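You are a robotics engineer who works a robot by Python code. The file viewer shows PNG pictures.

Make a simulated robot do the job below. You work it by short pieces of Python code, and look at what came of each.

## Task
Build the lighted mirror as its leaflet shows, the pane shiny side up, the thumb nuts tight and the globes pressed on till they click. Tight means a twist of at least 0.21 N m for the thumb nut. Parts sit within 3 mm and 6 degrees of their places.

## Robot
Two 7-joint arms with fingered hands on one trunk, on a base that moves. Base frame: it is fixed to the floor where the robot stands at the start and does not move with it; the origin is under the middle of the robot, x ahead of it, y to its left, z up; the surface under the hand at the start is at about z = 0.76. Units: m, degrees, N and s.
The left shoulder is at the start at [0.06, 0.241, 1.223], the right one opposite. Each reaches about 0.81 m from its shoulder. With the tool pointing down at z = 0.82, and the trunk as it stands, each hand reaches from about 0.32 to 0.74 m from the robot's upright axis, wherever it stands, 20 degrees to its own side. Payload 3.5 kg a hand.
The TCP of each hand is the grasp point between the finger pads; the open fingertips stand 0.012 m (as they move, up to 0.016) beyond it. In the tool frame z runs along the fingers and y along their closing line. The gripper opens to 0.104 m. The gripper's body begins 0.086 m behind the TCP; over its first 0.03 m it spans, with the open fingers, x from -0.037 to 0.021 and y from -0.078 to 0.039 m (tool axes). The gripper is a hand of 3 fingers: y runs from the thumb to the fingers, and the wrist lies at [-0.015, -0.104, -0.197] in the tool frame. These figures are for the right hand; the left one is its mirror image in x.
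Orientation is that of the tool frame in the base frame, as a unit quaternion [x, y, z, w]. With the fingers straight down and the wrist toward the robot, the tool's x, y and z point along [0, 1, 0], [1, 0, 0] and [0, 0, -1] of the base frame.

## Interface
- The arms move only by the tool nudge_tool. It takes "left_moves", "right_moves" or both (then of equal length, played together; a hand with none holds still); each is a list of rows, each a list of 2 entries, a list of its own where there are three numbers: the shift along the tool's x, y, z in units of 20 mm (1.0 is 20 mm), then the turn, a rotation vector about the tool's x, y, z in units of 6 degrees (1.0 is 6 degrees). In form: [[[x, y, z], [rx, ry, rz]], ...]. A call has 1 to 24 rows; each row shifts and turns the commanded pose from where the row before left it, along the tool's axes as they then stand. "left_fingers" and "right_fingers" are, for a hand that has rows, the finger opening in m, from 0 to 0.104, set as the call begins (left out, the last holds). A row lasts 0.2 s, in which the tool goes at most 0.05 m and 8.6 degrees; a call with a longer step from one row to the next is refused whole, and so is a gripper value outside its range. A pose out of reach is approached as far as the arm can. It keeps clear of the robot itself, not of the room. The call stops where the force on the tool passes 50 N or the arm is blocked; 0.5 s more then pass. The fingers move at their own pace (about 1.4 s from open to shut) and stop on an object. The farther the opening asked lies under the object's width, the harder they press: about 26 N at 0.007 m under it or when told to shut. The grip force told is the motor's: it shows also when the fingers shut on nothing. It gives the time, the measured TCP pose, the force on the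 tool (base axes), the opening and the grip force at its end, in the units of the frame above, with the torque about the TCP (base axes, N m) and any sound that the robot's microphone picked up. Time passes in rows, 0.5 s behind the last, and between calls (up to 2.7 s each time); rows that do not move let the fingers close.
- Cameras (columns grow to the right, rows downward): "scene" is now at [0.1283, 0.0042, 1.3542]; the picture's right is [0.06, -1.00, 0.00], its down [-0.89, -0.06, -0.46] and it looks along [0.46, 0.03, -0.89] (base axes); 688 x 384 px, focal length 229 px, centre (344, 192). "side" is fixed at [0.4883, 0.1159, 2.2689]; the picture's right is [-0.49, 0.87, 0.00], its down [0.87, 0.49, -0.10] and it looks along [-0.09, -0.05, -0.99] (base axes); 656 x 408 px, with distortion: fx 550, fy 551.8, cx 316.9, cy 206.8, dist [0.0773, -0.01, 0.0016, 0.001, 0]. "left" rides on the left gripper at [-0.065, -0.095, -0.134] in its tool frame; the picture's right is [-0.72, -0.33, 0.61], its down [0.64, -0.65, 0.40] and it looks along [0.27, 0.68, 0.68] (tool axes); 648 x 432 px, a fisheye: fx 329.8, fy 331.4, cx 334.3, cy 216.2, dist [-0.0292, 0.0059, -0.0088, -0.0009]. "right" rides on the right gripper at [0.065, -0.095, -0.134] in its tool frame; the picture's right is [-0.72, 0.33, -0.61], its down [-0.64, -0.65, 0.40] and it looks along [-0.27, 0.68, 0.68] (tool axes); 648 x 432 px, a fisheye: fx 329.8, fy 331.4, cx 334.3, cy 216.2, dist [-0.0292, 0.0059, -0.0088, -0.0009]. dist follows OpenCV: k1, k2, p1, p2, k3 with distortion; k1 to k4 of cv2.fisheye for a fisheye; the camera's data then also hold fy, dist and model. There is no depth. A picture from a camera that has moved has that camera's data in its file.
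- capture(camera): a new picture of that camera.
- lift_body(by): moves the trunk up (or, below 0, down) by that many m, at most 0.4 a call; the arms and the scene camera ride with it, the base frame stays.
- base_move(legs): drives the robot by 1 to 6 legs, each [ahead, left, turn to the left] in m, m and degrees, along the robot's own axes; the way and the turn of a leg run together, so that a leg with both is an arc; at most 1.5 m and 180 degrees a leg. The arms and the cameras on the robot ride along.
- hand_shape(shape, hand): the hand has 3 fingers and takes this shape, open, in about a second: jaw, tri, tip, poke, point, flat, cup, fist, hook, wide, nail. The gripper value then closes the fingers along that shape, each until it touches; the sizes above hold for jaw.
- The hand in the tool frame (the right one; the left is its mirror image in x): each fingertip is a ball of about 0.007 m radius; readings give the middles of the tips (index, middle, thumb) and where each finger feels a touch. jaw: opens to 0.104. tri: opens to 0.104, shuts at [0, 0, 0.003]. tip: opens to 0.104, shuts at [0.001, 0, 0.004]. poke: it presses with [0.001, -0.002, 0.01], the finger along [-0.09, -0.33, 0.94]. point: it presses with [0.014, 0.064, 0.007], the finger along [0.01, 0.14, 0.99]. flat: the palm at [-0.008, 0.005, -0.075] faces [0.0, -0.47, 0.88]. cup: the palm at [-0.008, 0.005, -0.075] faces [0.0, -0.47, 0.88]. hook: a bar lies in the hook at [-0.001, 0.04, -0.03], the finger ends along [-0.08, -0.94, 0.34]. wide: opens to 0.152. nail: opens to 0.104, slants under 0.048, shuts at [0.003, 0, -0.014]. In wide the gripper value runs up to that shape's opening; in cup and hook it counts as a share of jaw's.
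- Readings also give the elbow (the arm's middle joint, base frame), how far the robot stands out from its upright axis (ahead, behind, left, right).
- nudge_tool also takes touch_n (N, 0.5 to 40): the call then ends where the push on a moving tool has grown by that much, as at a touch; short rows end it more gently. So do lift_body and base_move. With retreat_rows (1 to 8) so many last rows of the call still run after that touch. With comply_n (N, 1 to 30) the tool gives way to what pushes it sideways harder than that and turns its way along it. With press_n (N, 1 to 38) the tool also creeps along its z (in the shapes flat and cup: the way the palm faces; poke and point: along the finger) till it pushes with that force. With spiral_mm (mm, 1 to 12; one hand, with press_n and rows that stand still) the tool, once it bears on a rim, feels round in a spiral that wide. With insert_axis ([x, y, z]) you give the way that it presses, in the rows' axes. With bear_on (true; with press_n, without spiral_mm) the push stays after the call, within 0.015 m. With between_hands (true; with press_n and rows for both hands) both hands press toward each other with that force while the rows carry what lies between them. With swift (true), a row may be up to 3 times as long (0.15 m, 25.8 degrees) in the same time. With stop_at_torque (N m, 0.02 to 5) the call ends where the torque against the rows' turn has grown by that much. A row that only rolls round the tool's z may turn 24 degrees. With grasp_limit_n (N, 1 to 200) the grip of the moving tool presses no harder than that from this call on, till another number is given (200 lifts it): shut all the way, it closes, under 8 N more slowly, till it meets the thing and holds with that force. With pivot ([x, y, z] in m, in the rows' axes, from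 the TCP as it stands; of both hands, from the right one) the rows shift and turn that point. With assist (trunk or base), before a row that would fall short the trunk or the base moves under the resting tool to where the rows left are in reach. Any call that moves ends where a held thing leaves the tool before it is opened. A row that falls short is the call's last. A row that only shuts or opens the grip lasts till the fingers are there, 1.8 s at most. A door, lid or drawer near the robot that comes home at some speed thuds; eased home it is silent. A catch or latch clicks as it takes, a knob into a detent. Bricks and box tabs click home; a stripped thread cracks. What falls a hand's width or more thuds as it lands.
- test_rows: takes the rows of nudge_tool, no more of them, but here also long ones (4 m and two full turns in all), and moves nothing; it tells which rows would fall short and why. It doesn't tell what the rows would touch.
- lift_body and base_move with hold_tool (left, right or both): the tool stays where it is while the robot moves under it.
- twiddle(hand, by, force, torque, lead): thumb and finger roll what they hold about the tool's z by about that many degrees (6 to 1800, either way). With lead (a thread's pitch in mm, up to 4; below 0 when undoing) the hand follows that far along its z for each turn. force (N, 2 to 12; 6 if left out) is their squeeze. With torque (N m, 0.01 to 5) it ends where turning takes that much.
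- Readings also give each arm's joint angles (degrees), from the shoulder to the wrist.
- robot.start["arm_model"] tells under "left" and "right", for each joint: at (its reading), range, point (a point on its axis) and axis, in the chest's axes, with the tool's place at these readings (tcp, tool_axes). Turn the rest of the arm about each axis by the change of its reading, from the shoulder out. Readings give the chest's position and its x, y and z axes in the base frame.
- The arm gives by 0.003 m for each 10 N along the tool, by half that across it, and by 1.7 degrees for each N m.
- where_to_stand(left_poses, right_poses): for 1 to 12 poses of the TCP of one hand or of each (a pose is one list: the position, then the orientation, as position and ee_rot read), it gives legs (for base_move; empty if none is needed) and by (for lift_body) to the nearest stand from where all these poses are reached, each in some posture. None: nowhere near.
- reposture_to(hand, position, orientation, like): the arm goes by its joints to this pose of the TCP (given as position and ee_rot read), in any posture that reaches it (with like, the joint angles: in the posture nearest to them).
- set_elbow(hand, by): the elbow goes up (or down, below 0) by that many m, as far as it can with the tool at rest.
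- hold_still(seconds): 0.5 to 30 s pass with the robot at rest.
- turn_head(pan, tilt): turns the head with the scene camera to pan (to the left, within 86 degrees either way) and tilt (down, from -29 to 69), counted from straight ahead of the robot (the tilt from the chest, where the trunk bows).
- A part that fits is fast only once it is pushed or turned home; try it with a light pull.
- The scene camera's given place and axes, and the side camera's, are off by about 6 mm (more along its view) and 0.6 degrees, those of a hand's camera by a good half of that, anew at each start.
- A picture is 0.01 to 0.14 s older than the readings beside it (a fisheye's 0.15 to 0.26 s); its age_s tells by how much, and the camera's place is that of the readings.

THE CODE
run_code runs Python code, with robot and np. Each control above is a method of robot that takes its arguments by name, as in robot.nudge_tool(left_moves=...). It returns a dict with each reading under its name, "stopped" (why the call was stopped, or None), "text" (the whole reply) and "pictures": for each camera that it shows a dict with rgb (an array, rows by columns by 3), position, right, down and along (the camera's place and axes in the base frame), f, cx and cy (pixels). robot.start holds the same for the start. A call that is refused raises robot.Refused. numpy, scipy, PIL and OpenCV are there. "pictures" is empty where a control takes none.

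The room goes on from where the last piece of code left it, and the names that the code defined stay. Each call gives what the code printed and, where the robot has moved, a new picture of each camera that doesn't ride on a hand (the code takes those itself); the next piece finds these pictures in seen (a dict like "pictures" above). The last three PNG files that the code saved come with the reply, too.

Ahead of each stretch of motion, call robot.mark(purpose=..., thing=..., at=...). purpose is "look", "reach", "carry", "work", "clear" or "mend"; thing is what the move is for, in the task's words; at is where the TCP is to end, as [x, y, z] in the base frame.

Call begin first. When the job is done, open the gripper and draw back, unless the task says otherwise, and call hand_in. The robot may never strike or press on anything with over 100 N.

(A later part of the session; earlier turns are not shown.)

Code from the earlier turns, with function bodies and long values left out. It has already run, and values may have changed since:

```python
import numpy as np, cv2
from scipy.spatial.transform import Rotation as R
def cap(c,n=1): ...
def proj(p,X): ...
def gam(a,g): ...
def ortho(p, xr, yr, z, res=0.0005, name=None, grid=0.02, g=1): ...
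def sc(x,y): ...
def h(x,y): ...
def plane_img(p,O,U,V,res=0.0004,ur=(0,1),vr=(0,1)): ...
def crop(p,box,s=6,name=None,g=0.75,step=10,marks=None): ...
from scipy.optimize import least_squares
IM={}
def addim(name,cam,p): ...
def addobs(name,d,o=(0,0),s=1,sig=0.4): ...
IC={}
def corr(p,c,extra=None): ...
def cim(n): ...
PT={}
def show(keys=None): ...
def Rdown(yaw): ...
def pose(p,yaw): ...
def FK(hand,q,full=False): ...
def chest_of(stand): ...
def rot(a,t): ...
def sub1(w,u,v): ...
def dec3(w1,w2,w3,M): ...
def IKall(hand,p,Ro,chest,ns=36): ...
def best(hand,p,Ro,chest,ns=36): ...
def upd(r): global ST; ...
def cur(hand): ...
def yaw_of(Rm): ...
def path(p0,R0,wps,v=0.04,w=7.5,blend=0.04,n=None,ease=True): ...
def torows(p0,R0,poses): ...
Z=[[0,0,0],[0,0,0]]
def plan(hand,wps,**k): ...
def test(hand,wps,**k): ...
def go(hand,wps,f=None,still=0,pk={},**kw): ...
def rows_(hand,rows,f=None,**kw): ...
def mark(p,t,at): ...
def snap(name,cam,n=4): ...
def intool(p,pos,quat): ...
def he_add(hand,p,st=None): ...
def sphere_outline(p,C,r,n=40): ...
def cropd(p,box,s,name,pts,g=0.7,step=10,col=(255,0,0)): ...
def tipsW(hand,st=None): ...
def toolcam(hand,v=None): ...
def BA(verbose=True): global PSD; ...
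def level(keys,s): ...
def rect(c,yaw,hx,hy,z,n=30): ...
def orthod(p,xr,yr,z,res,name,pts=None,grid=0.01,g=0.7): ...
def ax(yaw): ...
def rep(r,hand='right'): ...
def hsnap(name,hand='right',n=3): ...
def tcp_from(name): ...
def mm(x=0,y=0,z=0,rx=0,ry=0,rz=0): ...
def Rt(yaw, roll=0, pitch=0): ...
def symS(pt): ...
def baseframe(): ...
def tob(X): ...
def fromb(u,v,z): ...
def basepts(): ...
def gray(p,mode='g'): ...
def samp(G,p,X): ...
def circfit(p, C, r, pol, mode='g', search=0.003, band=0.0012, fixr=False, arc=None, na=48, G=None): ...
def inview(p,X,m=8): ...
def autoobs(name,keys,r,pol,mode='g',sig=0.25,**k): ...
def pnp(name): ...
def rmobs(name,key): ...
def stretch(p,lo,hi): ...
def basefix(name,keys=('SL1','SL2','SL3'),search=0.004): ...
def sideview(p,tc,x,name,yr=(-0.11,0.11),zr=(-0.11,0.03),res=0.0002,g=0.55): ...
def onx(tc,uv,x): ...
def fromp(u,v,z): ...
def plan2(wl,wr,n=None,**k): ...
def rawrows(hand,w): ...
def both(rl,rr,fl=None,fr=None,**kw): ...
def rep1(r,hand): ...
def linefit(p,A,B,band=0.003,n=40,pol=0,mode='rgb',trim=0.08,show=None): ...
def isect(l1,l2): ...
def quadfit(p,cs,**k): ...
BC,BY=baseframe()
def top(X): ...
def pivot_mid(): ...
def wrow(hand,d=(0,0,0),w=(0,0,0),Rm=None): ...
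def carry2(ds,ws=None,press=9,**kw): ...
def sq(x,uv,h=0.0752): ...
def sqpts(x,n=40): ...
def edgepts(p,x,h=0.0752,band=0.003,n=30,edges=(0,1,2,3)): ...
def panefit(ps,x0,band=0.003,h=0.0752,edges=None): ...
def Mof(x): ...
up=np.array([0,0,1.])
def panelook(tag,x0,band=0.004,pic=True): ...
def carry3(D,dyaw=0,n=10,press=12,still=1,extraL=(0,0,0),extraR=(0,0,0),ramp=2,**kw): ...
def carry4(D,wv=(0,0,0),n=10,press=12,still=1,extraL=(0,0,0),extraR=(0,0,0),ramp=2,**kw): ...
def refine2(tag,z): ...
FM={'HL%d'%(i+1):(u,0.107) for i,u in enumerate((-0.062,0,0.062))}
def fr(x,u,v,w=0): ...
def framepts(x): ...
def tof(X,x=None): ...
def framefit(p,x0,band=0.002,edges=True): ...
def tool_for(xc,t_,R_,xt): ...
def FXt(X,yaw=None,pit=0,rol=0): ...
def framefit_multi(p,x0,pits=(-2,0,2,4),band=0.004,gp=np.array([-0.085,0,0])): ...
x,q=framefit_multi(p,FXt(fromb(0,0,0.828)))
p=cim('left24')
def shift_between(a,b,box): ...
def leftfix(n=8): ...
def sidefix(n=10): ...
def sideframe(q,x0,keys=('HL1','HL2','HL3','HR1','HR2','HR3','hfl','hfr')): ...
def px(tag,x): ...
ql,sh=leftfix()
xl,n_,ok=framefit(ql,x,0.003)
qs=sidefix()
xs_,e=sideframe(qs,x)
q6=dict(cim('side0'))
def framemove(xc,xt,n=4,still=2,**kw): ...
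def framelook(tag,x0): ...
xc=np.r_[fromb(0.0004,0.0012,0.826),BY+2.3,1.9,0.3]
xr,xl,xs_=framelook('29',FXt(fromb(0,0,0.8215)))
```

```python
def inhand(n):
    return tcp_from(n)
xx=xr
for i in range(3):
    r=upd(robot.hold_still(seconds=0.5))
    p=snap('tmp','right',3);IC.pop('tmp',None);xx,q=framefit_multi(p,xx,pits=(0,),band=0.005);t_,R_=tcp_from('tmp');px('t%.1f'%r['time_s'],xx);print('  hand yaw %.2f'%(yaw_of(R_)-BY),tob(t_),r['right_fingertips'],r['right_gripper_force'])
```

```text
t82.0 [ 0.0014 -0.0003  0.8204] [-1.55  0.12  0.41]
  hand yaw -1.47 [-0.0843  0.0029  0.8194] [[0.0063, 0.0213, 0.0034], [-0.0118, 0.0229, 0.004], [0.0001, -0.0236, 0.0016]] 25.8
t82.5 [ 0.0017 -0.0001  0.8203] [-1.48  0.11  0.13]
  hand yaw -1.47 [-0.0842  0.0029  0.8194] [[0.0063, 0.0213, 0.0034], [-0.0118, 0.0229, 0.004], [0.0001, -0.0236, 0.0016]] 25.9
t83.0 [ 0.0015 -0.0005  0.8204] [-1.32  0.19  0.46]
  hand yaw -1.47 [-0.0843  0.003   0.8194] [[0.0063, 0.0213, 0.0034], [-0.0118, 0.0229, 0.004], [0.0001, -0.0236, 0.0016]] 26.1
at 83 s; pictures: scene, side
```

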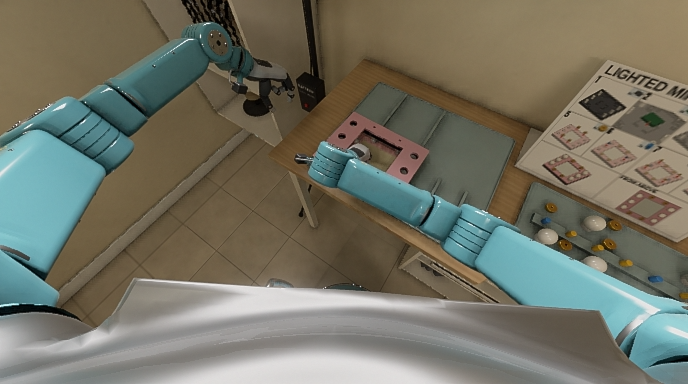

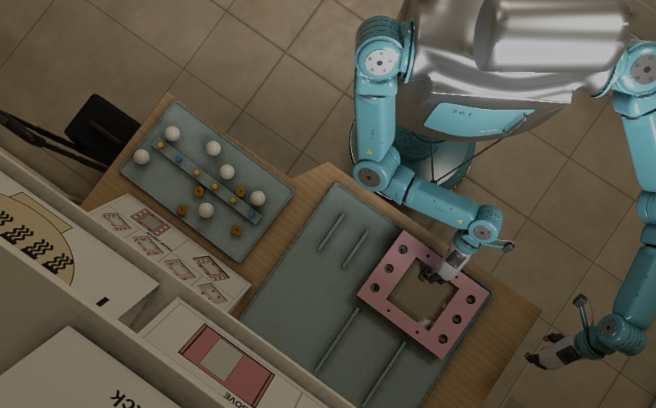

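```python
def leftframe(ql,x0):
    # left camera, tilt and height held at the right camera's values; uses the hole rims
    G_=gray(ql,'r');pts={}
    for k in ['HL1','HL2','HL3']:
        o=circfit(ql,fr(x0,*FM[k]),0.0124,1,G=gray(ql,'g'),search=0.003,band=0.0012)
        pts[k]=o[0]
    for k in ['hnl','hnr','hfl']:
        o=circfit(ql,fr(x0,*FM[k]),0.0035,1,G=gray(ql,'g'),search=0.003,band=0.0012)
        if o: pts[k]=o[0]
    C=ql['position']
    def f(y):
        x=np.r_[y[:4],x0[4:]];return np.r_[np.concatenate([proj(ql,fr(x,*FM[k]))-proj(ql,pts[k]) for k in pts])/0.3,(y[2]-x0[2])/0.001]
    so=least_squares(f,x0[:4],x_scale=[.001,.001,.001,.5]);return np.r_[so.x,x0[4:]],np.round(so.fun[:-1]*0.3,1)
def framelook(tag,x0,pic=True):
    p=hsnap('right'+tag,n=5);xr,q=framefit_multi(p,x0,pits=(-1,0,1),band=0.003);px('right',xr)
    ql,sh=leftfix();xl,e=leftframe(ql,xr);px('left',xl);print(e)
    qs=sidefix();xs_,e=sideframe(qs,xr);px('side',xs_);print(e)
    if pic:
        cropd(ql,(380,0,648,230),4,'b.png',np.r_[proj(ql,framepts(xl))],0.6,20)
        crop(p,(80,10,400,280),3,'a.png',0.6,20)
    return xr,xl,xs_
xr,xl,xs_=framelook('30',xx,False)
```

```text
right [0.0016 0.     0.8203] [-1.5   0.12  0.23]
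left [ 0.0013 -0.0014  0.8206] [-1.64  0.12  0.23]
[-0.2  0.1 -0.   0.1  0.3  0.2 -0.1 -0.1  0.1 -0.2  0.  -0.1]
side [ 0.0016 -0.0015  0.8203] [-1.48  0.12  0.23]
[ 0.1  0.1 -0.2  0.   0.3  0.2 -0.1 -0.1 -0.  -0.3 -0.   0.  -0.2 -0.2  0.2  0.2]
at 83 s; pictures: none, as the robot has not moved
```

```python
r=framemove(np.r_[fromb(0.0015,-0.0016,0.8204),BY-1.52,0.1,0.25],FXt(fromb(0,0,0.8204)),n=5,still=4)
xr,xl,xs_=framelook('31',FXt(fromb(0,0,0.8204)),False)
```

```text
t 84.9 stop: None | right [0.3355 0.4068 0.8193] yaw -5.8 zax [ 0.047 -0.014 -0.999] F [0.5, 0.8, -3.1] M [0.03, 0.25, 0.01] w 0.0298 gf 25.8
   tips [[0.0063, 0.0213, 0.0034], [-0.0118, 0.0229, 0.004], [0.0001, -0.0236, 0.0016]] q [42.9, -1.0, -67.9, 85.1, -6.8, -104.2, 91.1] chest [-0.048, 0.2289, 1.2255]
   > left_mean force: [0.33, 0.17, 0.03]
   > right_mean force: [0.16, -0.3, -2.61]
   > right_touch: [[0.0054, 0.0185, 0.0038], [-0.0108, 0.0188, 0.0048], [-0.0005, -0.0173, 0.0029]]
right [-0.0004  0.0006  0.8203] [ 0.25 -0.11 -0.01]
left [-0.0002 -0.0004  0.8205] [ 0.27 -0.11 -0.01]
[-0.   0.3  0.1  0.1  0.1 -0.  -0.1  0.1 -0.1 -0.3  0.1 -0.3]
side [-0.0002 -0.0001  0.8203] [ 0.29 -0.11 -0.01]
[ 0.2 -0.2  0.  -0.1 -0.2  0.3  0.3  0.  -0.3  0.1  0.2  0.2  0.1 -0.3 -0.3 -0.1]
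at 85 s; pictures: scene, side
```

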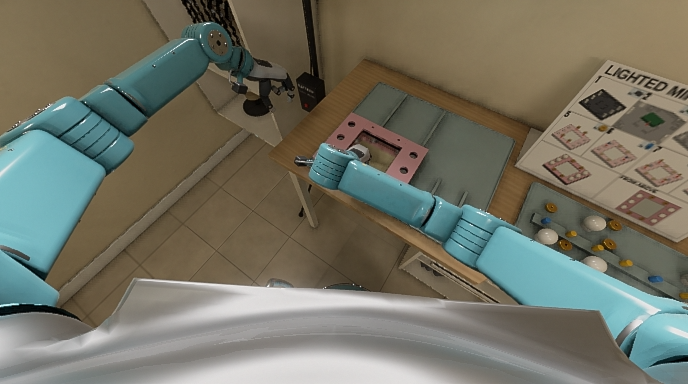

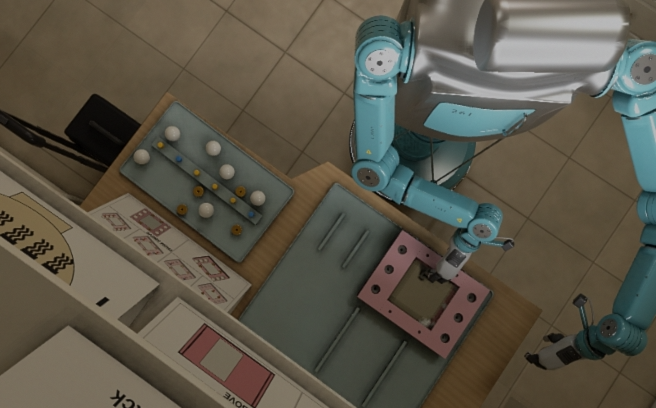

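```python
t_,R_=cur('right');w=tool_for(np.r_[fromb(-0.0002,-0.0003,0.8204),BY+0.27,-0.1,0],t_,R_,FXt(fromb(0,0,0.8204)))
dv=R.from_matrix(w[1]@R_.T).as_rotvec(degrees=True);dp=w[0]-t_
r=rows_('right',[wrow('right',dp/2,dv/2),wrow('right',dp/2-0.0005*up,dv/2)]+[wrow('right',-0.0015*up)]*12,touch_n=4)
xr,xl,xs_=framelook('32',FXt(fromb(0,0,cur('right')[0][2]+0.001)))
```

```text
t 88.5 stop: stopped in row 14 (right hand): the force on the tool changed by as much as was asked; the commanded pose now lies on the row's line, as far along as the tool got | right [0.3383 0.4086 0.8008] yaw -5.8 zax [ 0.05  -0.014 -0.999] F [0.1, 0.3, -0.6] M [0.02, 0.2, 0.05] w 0.03 gf 25.9
   tips [[0.0063, 0.0213, 0.0034], [-0.0118, 0.0229, 0.004], [0.0001, -0.0236, 0.0016]] q [42.0, -1.6, -68.3, 81.9, -7.7, -101.2, 92.0] chest [-0.048, 0.2289, 1.2255]
   > right_touch: [[0.0061, 0.0182, 0.0047], [-0.011, 0.0191, 0.0035], [-0.0004, -0.0187, 0.0031]]
   > stopped in row 14 (right hand): the force on the tool changed by as much as was asked; the commanded pose now lies on the row's line, as far along as the tool got
right [0.0009 0.0026 0.8022] [-0.16 -0.01 -0.28]
left [-0.0006  0.0012  0.8044] [-0.16 -0.01 -0.28]
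[-0.1  1.1 -0.   0.4  0.   0.4 -0.1  0.2 -1.4 -1.   1.5 -1.6]
side [-0.0001  0.0015  0.8022] [ 0.06 -0.01 -0.28]
[ 0.2 -0.6 -0.1  0.2 -0.1  0.1  0.2  0.1  0.3  0.4 -0.1  0.2 -0.  -0.3 -0.4 -0.2]
at 88 s; pictures: scene, side, b.png, a.png
```

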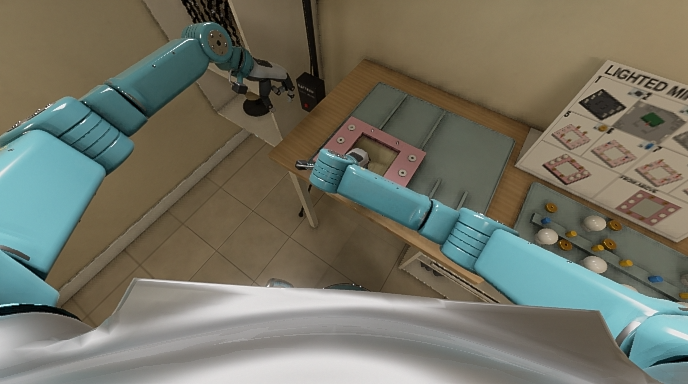

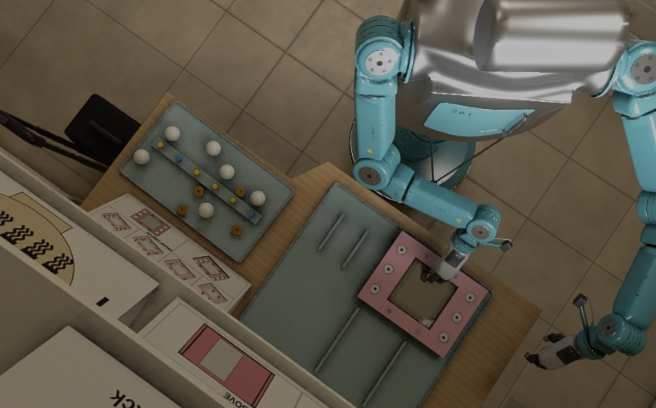

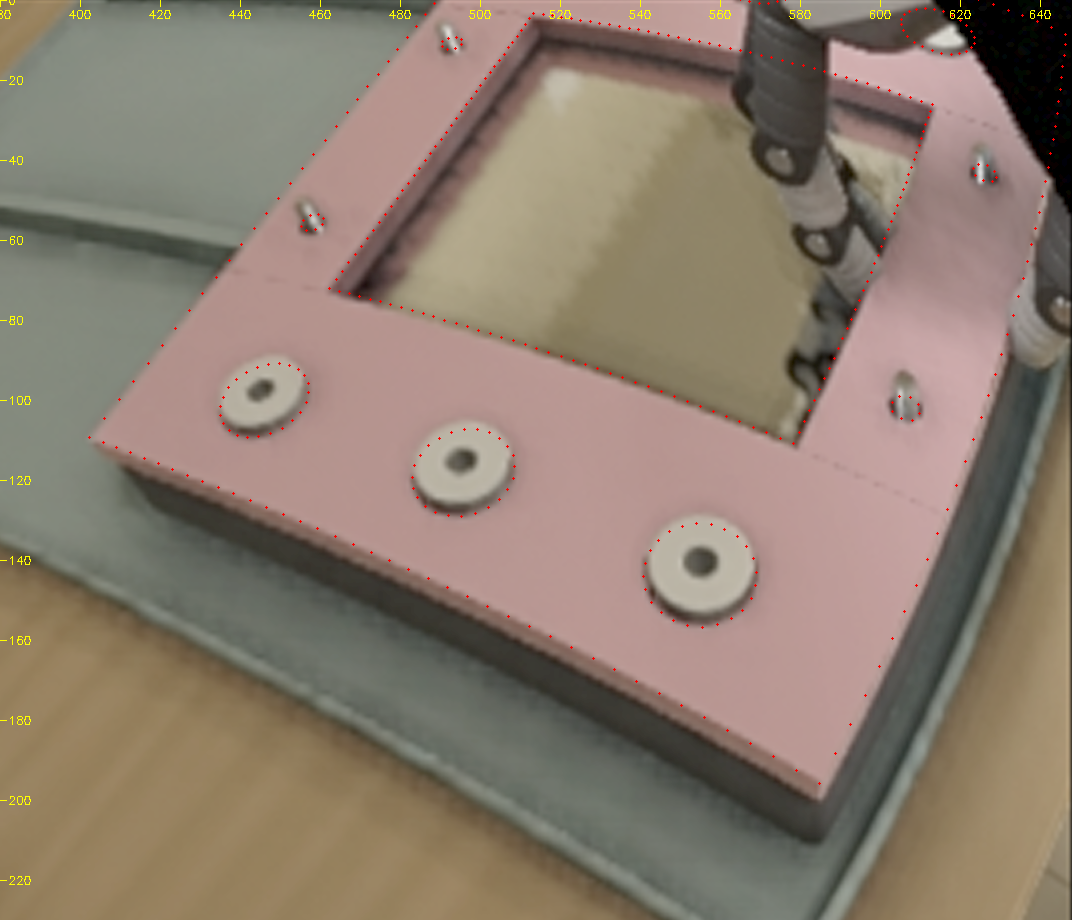

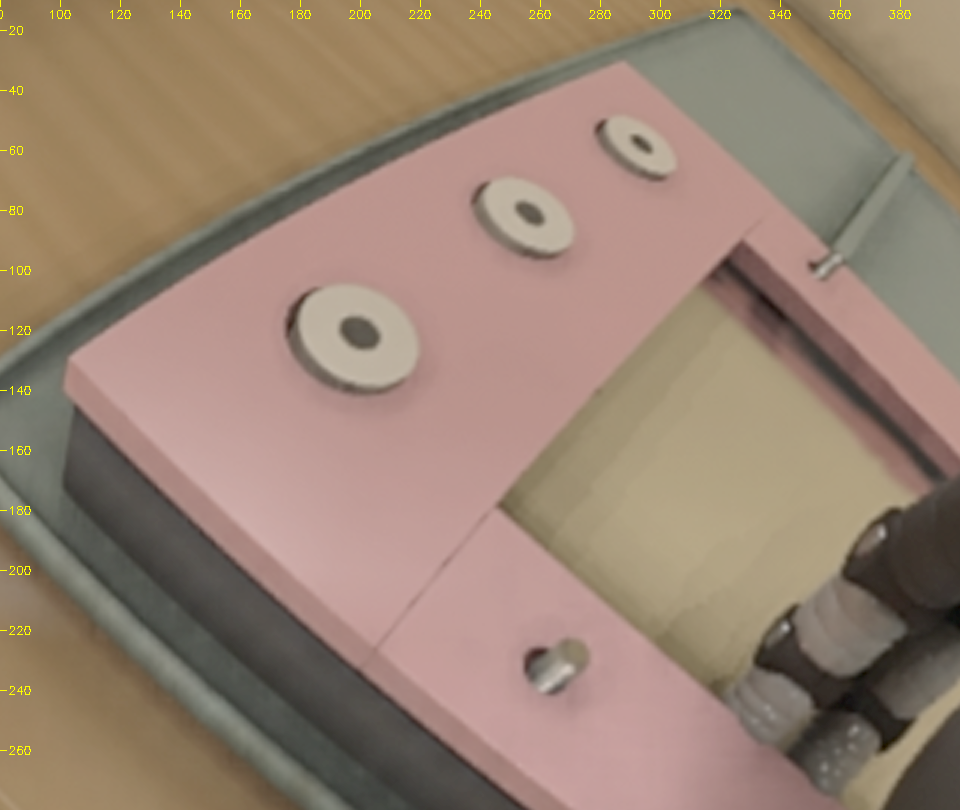

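```python
mark('clear','frame',fromb(-0.086,0,0.85))
r=rows_('right',[wrow('right',0.0004*up),Z,wrow('right',0.004*up),wrow('right',0.014*up),wrow('right',0.02*up),wrow('right',0.012*up),Z],f=0.058)
p=hsnap('right33',n=6)
autoobs('right33',['SL1','SL2','SL3'],0.0037,1,search=0.003);pnp('right33');p=cim('right33')
xr,q=framefit_multi(p,FXt(fromb(0,0,0.80)),pits=(0,),band=0.003);px('right',xr)
ql,sh=leftfix();xl,n_,ok=framefit(ql,xr,0.002);px('left',xl)
cropd(p,(0,0,648,432),2,'a.png',np.r_[proj(p,framepts(xr)),proj(p,[PT[k] for k in PT if k[0] in 'ST'])],0.6,40)
crop(ql,(380,0,648,230),4,'b.png',0.6,20)
show(['N1','N2','N3','N4','B1','B2','Y1','Y2','Y3','Y4']+['G%d'%i for i in range(1,7)])
```

```text
t 91.2 stop: None | right [0.3372 0.4069 0.8539] yaw -5.8 zax [ 0.047 -0.014 -0.999] F [0.1, -0.6, -0.3] M [0.03, 0.02, 0.0] w 0.0576 gf 0.0
   tips [[0.0066, 0.0361, 0.0044], [-0.0109, 0.036, 0.0045], [0.0004, -0.0377, 0.0024]] q [44.3, -1.6, -65.6, 89.6, -6.7, -109.4, 88.0] chest [-0.0482, 0.2288, 1.2255]
SL1 d [ 1.06 -0.48] r 3.68 res 0.05 ok 1.00
SL2 d [ 1.26 -0.54] r 3.57 res 0.06 ok 1.00
SL3 d [ 1.58 -0.52] r 3.28 res 0.12 ok 1.00
right33 corr [-0.6  0.2 -0.3] [-0.03 -0.08 -0.02] res [[-0.0, 0.0], [-0.0, -0.0], [0.0, 0.0]]
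right [-0.0003  0.0016  0.7986] [-0.22 -0.6   0.14]
left [-0.0014  0.0018  0.7999] [-0.06 -0.37  0.4 ]
N1 [ 0.5205 -0.114   0.7778] [1.1 0.8 1.1]
N2 [ 0.4251 -0.1568  0.7778] [1.1 0.8 1.2]
N3 [ 0.4817 -0.2571  0.7778] [1.1 0.8 1.2]
N4 [ 0.5455 -0.2699  0.7779] [1.2 0.8 1.2]
B1 [ 0.4659 -0.0983  0.7921] [1.1 0.8 1.2]
B2 [ 0.4311 -0.3452  0.7921] [1.1 1.  1.2]
Y1 [ 0.4571 -0.1603  0.792 ] [1.1 0.8 1.2]
Y2 [ 0.4485 -0.222   0.7921] [1.1 0.8 1.2]
Y3 [ 0.4398 -0.2836  0.7921] [1.1 0.8 1.2]
Y4 [ 0.423 -0.407  0.792] [1.2 1.1 1.2]
G1 [ 0.4185 -0.1052  0.7887] [1.1 0.8 1.4]
G2 [ 0.5152 -0.2096  0.7886] [1.2 0.8 1.3]
G3 [ 0.3978 -0.2141  0.7886] [1.1 0.8 1.3]
G4 [ 0.36   -0.2793  0.7886] [1.2 1.1 1.4]
G5 [ 0.3801 -0.3961  0.7886] [1.3 1.2 1.4]
G6 [ 0.4764 -0.4353  0.7887] [1.3 1.2 1.3]
at 91 s; pictures: scene, side, a.png, b.png
```

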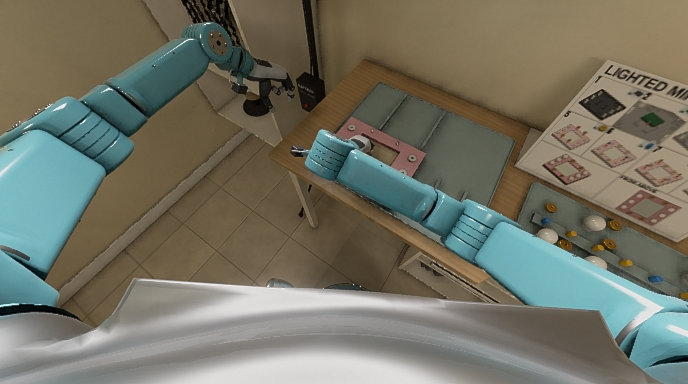

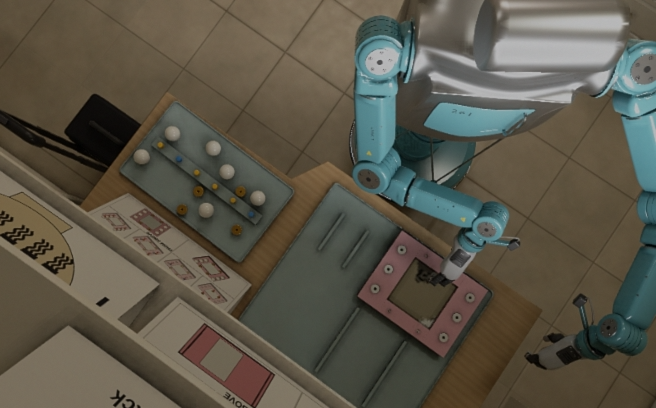

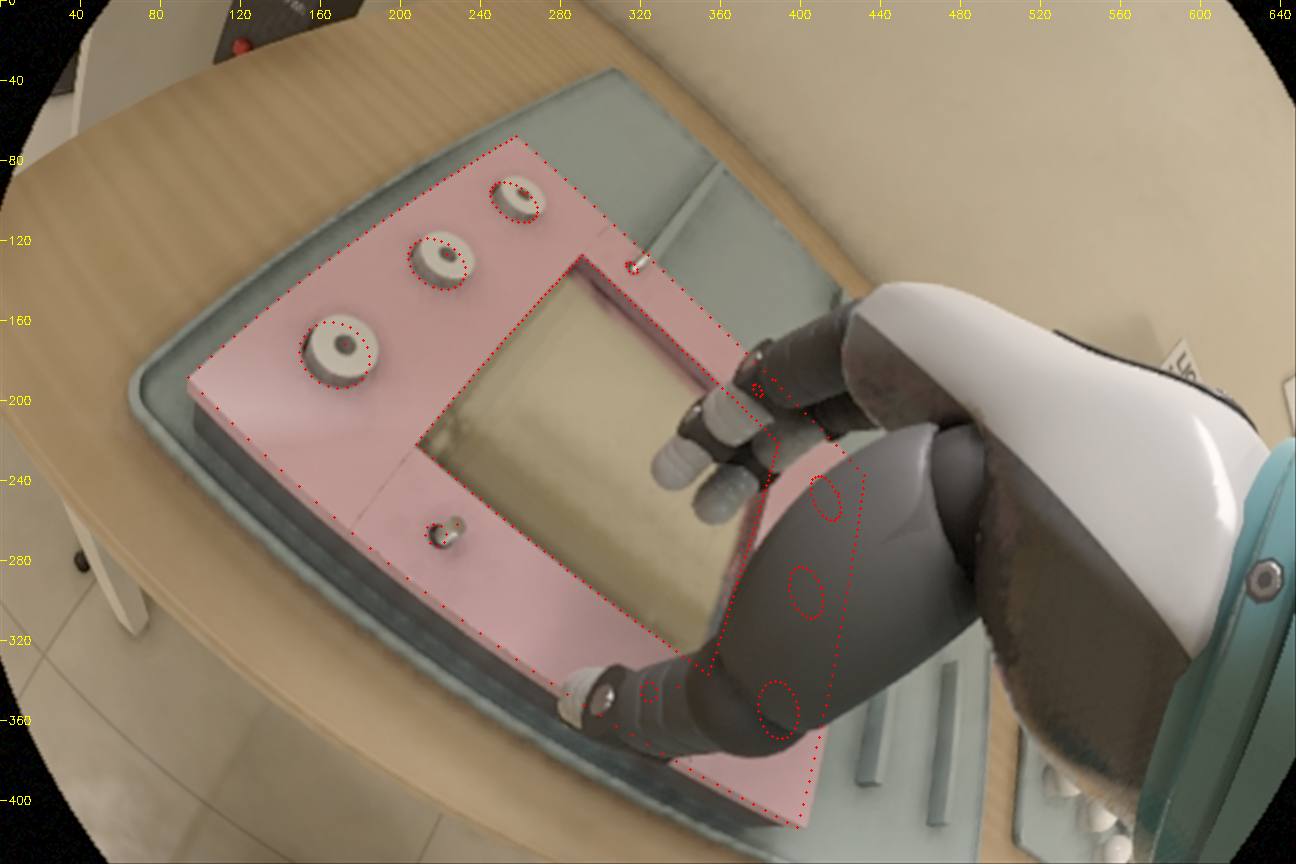

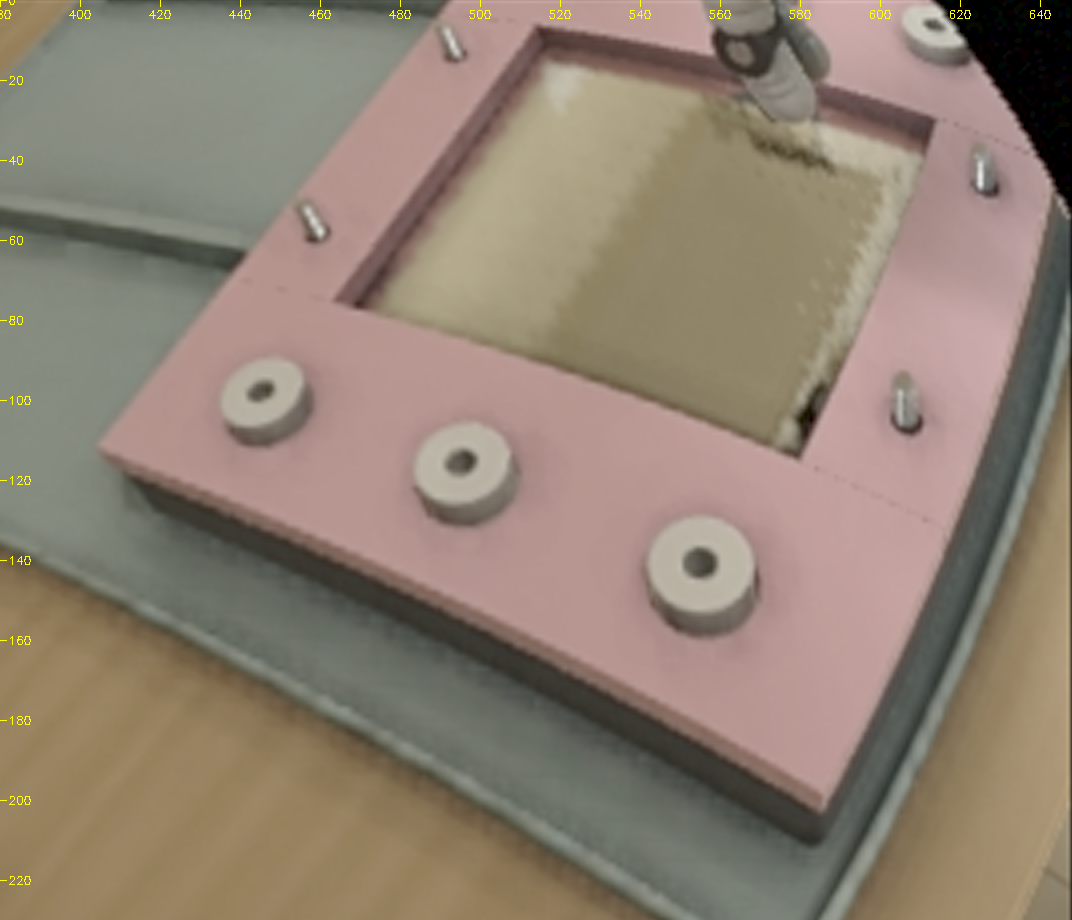

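```python
ZF=0.7658  # tray floor
def nutfit(p,C,search=0.006):
    o=circfit(p,C,0.0032,1,mode='g',search=search,band=0.001)
    return o
mark('reach','thumb nut',PT['N1'])
r=upd(robot.hand_shape(shape='tip',hand='right'))
N=PT['N1'].copy()
wp=[([0.48,0.05,0.865],10),([N[0],N[1],0.845],10),([N[0],N[1],0.803],10)]
test('right',wp,v=0.048)
r=go('right',wp,f=0.044,pk=dict(v=0.048,blend=0.03),still=2)
p=hsnap('n1a',n=5);t_,R_=tcp_from('n1a');print(t_)
o=nutfit(p,N);print(o)
def circ(C,r,n=36): t=np.linspace(0,2*np.pi,n,endpoint=False);return np.array(C)+r*np.stack([np.cos(t),np.sin(t),0*t],1)
cropd(p,(0,0,648,432),2,'a.png',proj(p,[PT[k] for k in PT if k[0] in 'NBYG' and k[1].isdigit()]),0.7,40)
cropd(p,(230,210,380,370),6,'b.png',np.r_[proj(p,circ(o[0],0.014)),proj(p,circ(o[0]-[0,0,0.012],0.014)),proj(p,circ(o[0],o[1],12))],0.7)
```

```text
15 every row is in reach
right fingertips at the last pose, as now bent (base frame): [[0.573, -0.104, 0.797], [0.516, -0.123, 0.846], [0.46, -0.123, 0.798]]
t 96.0 stop: None | right [ 0.5177 -0.1123  0.8007] yaw 9.6 zax [-0.008 -0.001 -1.   ] F [0.4, 0.3, -0.6] M [-0.01, 0.02, -0.01] w 0.0439 gf 0.1
   tips [[-0.0001, 0.029, 0.0036], [-0.0086, -0.0038, -0.0471], [0.0001, -0.0304, 0.0023]] q [14.2, 82.6, -44.9, 91.1, 44.2, -23.1, 52.3] chest [-0.0482, 0.2289, 1.2257]
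   > left_mean force: [-0.33, 0.08, -0.03]
   > right_mean force: [-0.26, -0.37, -0.3]
[ 0.51925224 -0.11345455  0.80027166]
(array([ 0.52197308, -0.11486558,  0.77781176]), np.float64(0.0030166386627666054), 0.00010508103281561473, np.float64(1.0))
at 96 s; pictures: scene, side, a.png, b.png
```

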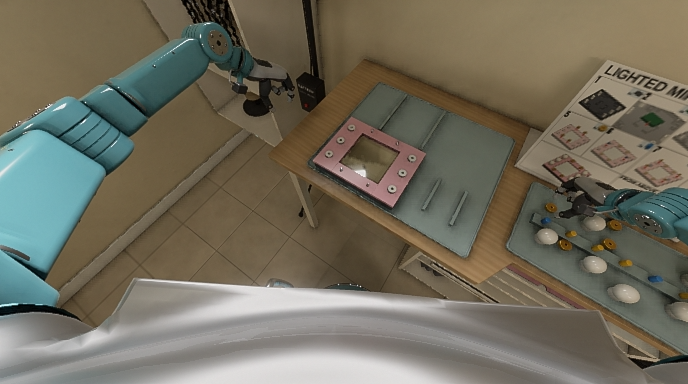

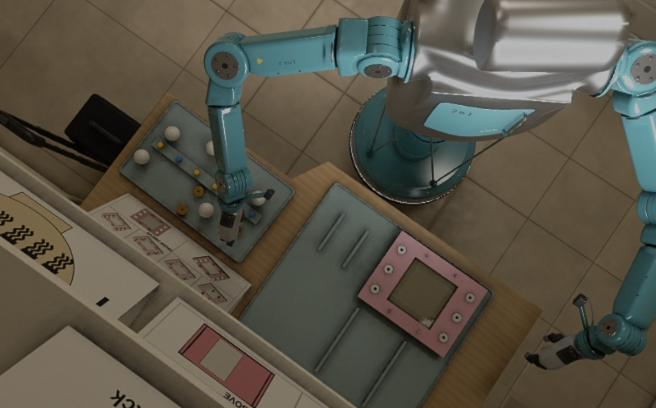

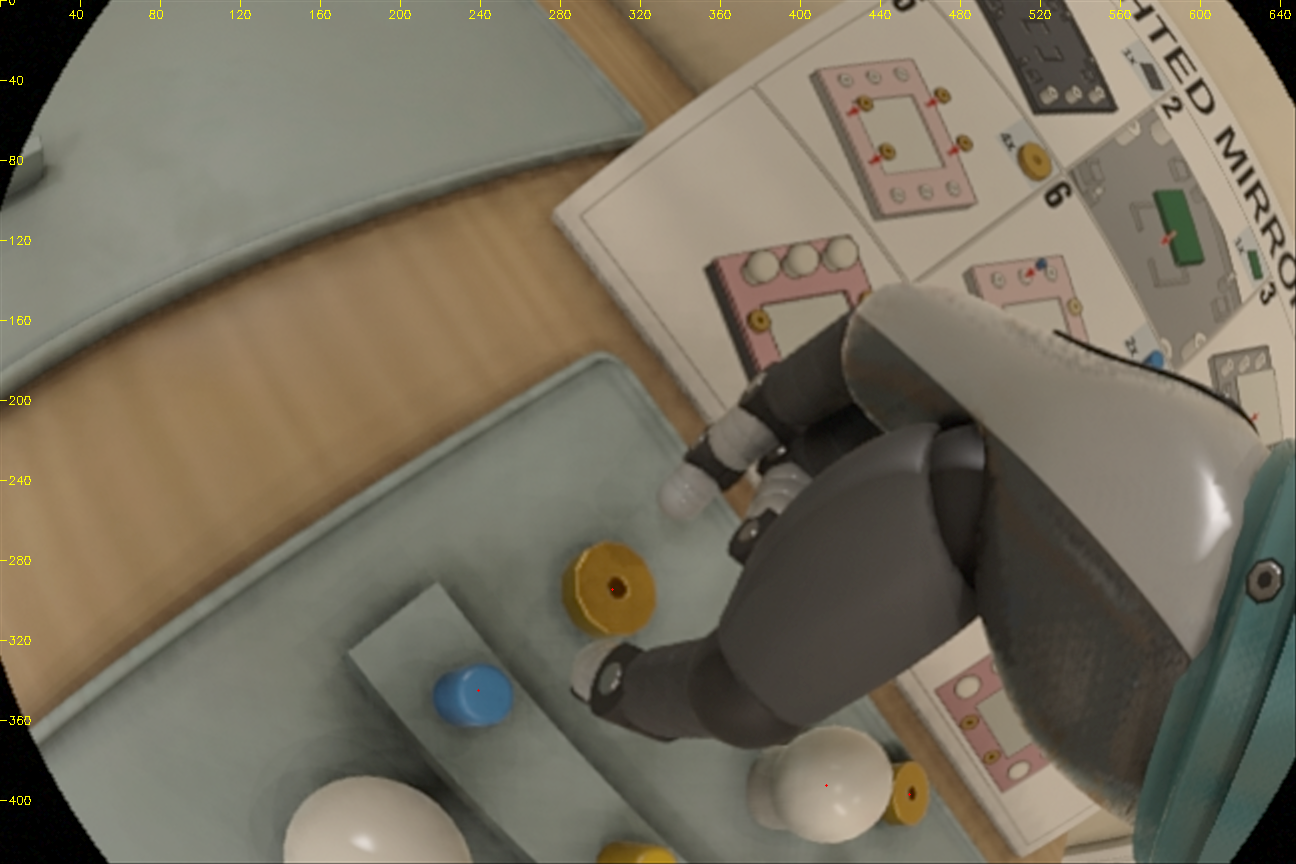

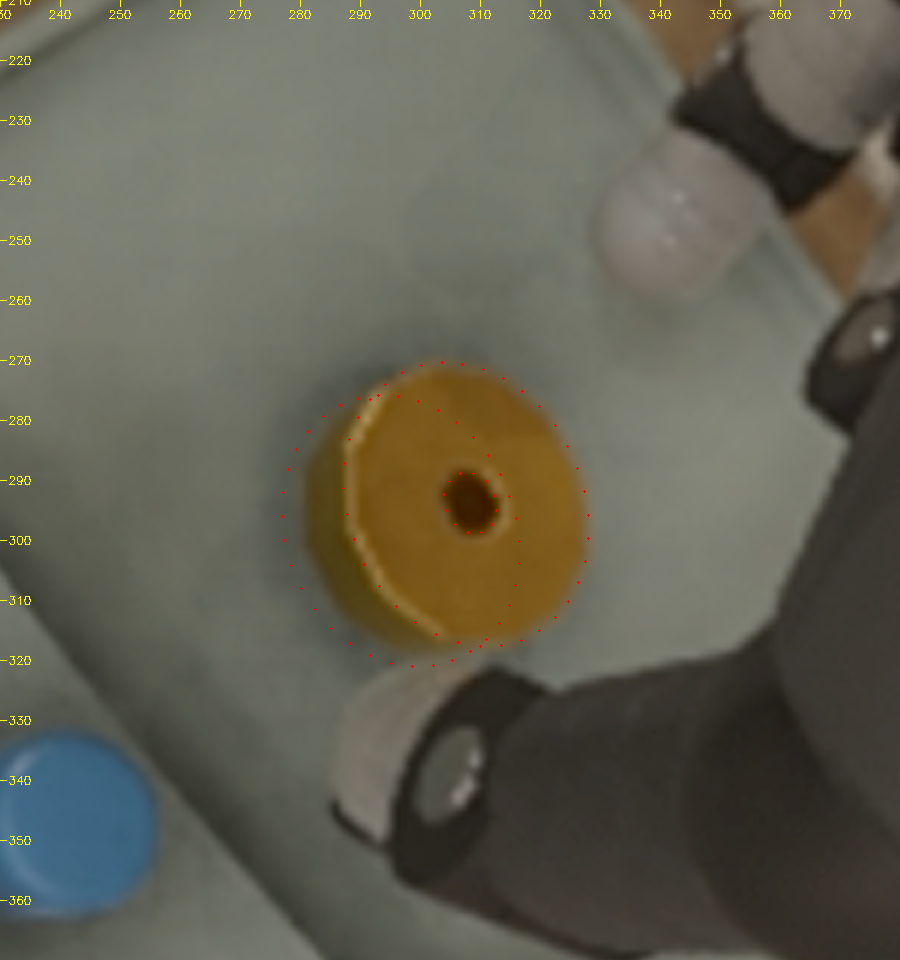

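```python
d=o[0]-t_;d[2]=0
r=rows_('right',[wrow('right',d*0.7-0.005*up),wrow('right',d*0.3-0.005*up),wrow('right',-0.005*up),wrow('right',-0.003*up)]+[wrow('right',-0.0015*up)]*6,touch_n=2.5)
r=rows_('right',[wrow('right',0.0003*up),Z,Z],f=0.015,grasp_limit_n=10)
p=hsnap('n1b',n=5);t_,R_=tcp_from('n1b');print(t_)
o=nutfit(p,N);print(o,R_.T@(o[0]-t_))
cropd(p,(260,210,400,370),6,'b.png',np.r_[proj(p,circ(o[0],0.014)),proj(p,circ(o[0]-[0,0,0.010],0.014)),proj(p,circ(o[0],o[1],12))],0.7)
```

```text
t 98.3 stop: stopped in row 9 (right hand): the force on the tool changed by as much as was asked; the commanded pose now lies on the row's line, as far along as the tool got | right [ 0.5215 -0.1148  0.778 ] yaw 9.6 zax [-0.007 -0.002 -1.   ] F [0.3, -0.5, 1.1] M [0.0, -0.03, -0.01] w 0.0439 gf 0.0
   tips [[-0.0001, 0.029, 0.0036], [-0.0086, -0.0038, -0.0471], [0.0001, -0.0304, 0.0023]] q [14.9, 78.6, -45.5, 86.5, 44.3, -21.9, 49.2] chest [-0.0483, 0.2289, 1.2257]
   > right_touch: [[0.0028, 0.0316, 0.0121], -, -]
   > stopped in row 9 (right hand): the force on the tool changed by as much as was asked; the commanded pose now lies on the row's line, as far along as the tool got
t 100.0 stop: None | right [ 0.5219 -0.1158  0.7795] yaw 9.6 zax [-0.008 -0.001 -1.   ] F [-0.1, 0.4, -0.5] M [-0.02, 0.0, 0.01] w 0.0223 gf 10.1
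   tips [[0.0006, 0.0168, 0.0035], [-0.0088, -0.0039, -0.0557], [-0.0003, -0.0189, 0.0025]] q [15.1, 78.6, -45.6, 86.3, 44.8, -21.8, 48.7] chest [-0.0482, 0.2288, 1.2257]
   > left_mean force: [0.1, 0.09, 0.18]
   > right_mean force: [-0.35, 0.04, -0.01]
   > right_touch: [[0.001, 0.0135, 0.0037], -, [0.0003, -0.013, 0.0031]]
[ 0.52124482 -0.11552177  0.77855847]
(array([ 0.52085433, -0.11390213,  0.77781176]), np.float64(0.002938802625830769), 5.250373777241756e-05, np.float64(1.0)) [ 0.00166168 -0.00011133  0.00074815]
at 100 s; pictures: scene, side, b.png
```

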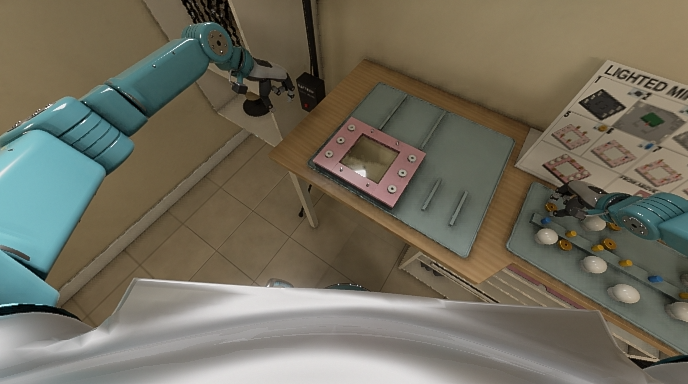

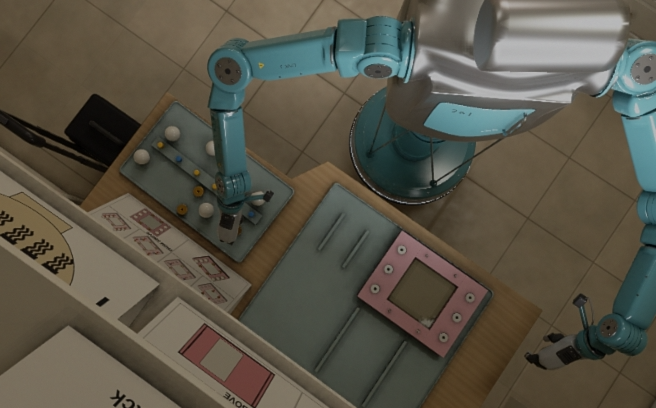

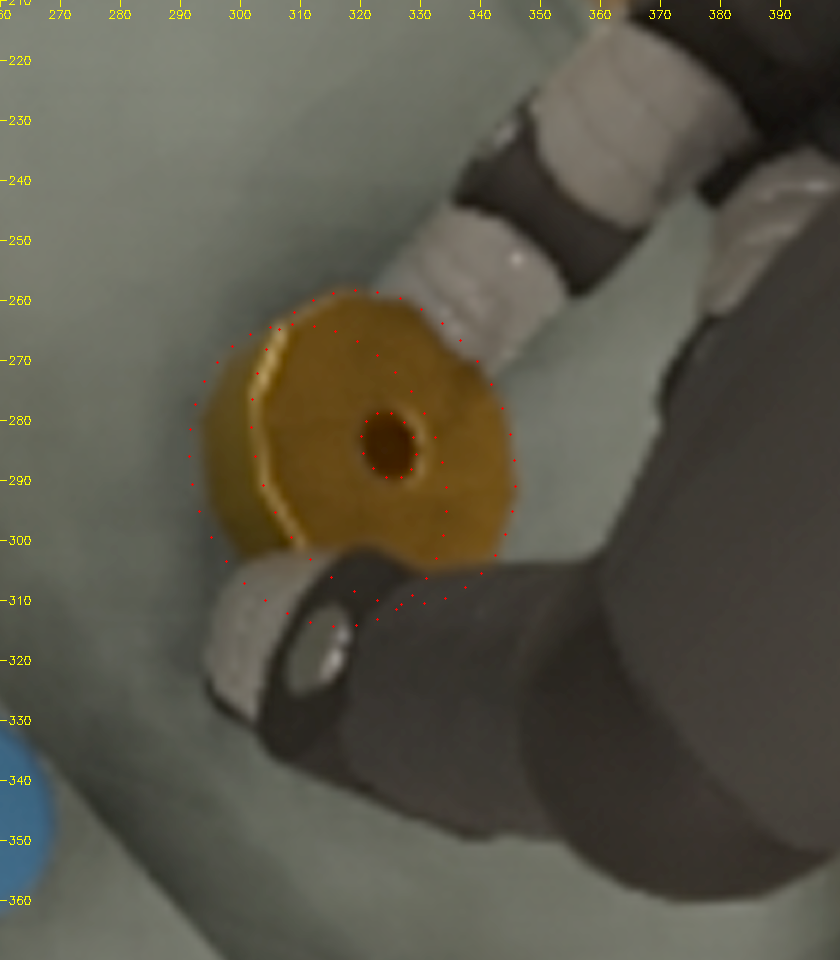

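```python
def above(X,yaw,off,z): 
    Rm=Rdown(yaw);o_=Rm@np.array([off[0],off[1],0]);return np.array([X[0]-o_[0],X[1]-o_[1],z])
T=fromb(0.0875,0.045,0.811);YW=40
g=above(T,YW,(0.0011,0.0007),0.828)
mark('carry','thumb nut',g-0.012*up)
p0,R0=cur('right')
wp=[(p0+0.065*up,10),([0.505,0.2,0.865],25),(g+0.025*up,YW),(g,YW)]
test('right',wp,v=0.048,blend=0.025)
r=go('right',wp,pk=dict(v=0.048,blend=0.025),still=2)
p=hsnap('n1c',n=6);ql,sh=leftfix()
cropd(p,(0,0,648,432),2,'a.png',np.r_[proj(p,framepts(FXt(fromb(-0.0003,0.0013,0.7995)))),proj(p,[PT[k] for k in PT if k[0] in 'ST'])],0.7,40)
cropd(ql,(410,0,530,100),9,'b.png',proj(ql,[PT[k] for k in PT if k[0] in 'ST']),0.7)
```

```text
16 every row is in reach
right fingertips at the last pose, as now bent (base frame): [[0.525, 0.444, 0.825], [0.514, 0.423, 0.884], [0.497, 0.42, 0.826]]
t 104.0 stop: None | right [0.5117 0.4325 0.8302] yaw 39.9 zax [ 0.003  0.001 -1.   ] F [0.1, 0.8, -0.4] M [-0.01, 0.02, 0.02] w 0.0239 gf 10.4
   tips [[0.0006, 0.0168, 0.0035], [-0.0089, -0.0028, -0.0582], [0.0007, -0.0176, 0.002]] q [59.3, 6.7, -57.6, 56.7, 27.8, -55.3, 29.7] chest [-0.049, 0.2294, 1.2271]
   > left_mean force: [-0.18, 0.11, -0.02]
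   > right_mean force: [0.03, 0.15, -0.39]
   > right_touch: [[0.0004, 0.0132, 0.0045], -, [0.0013, -0.0129, 0.002]]
at 104 s; pictures: scene, side, a.png, b.png
```

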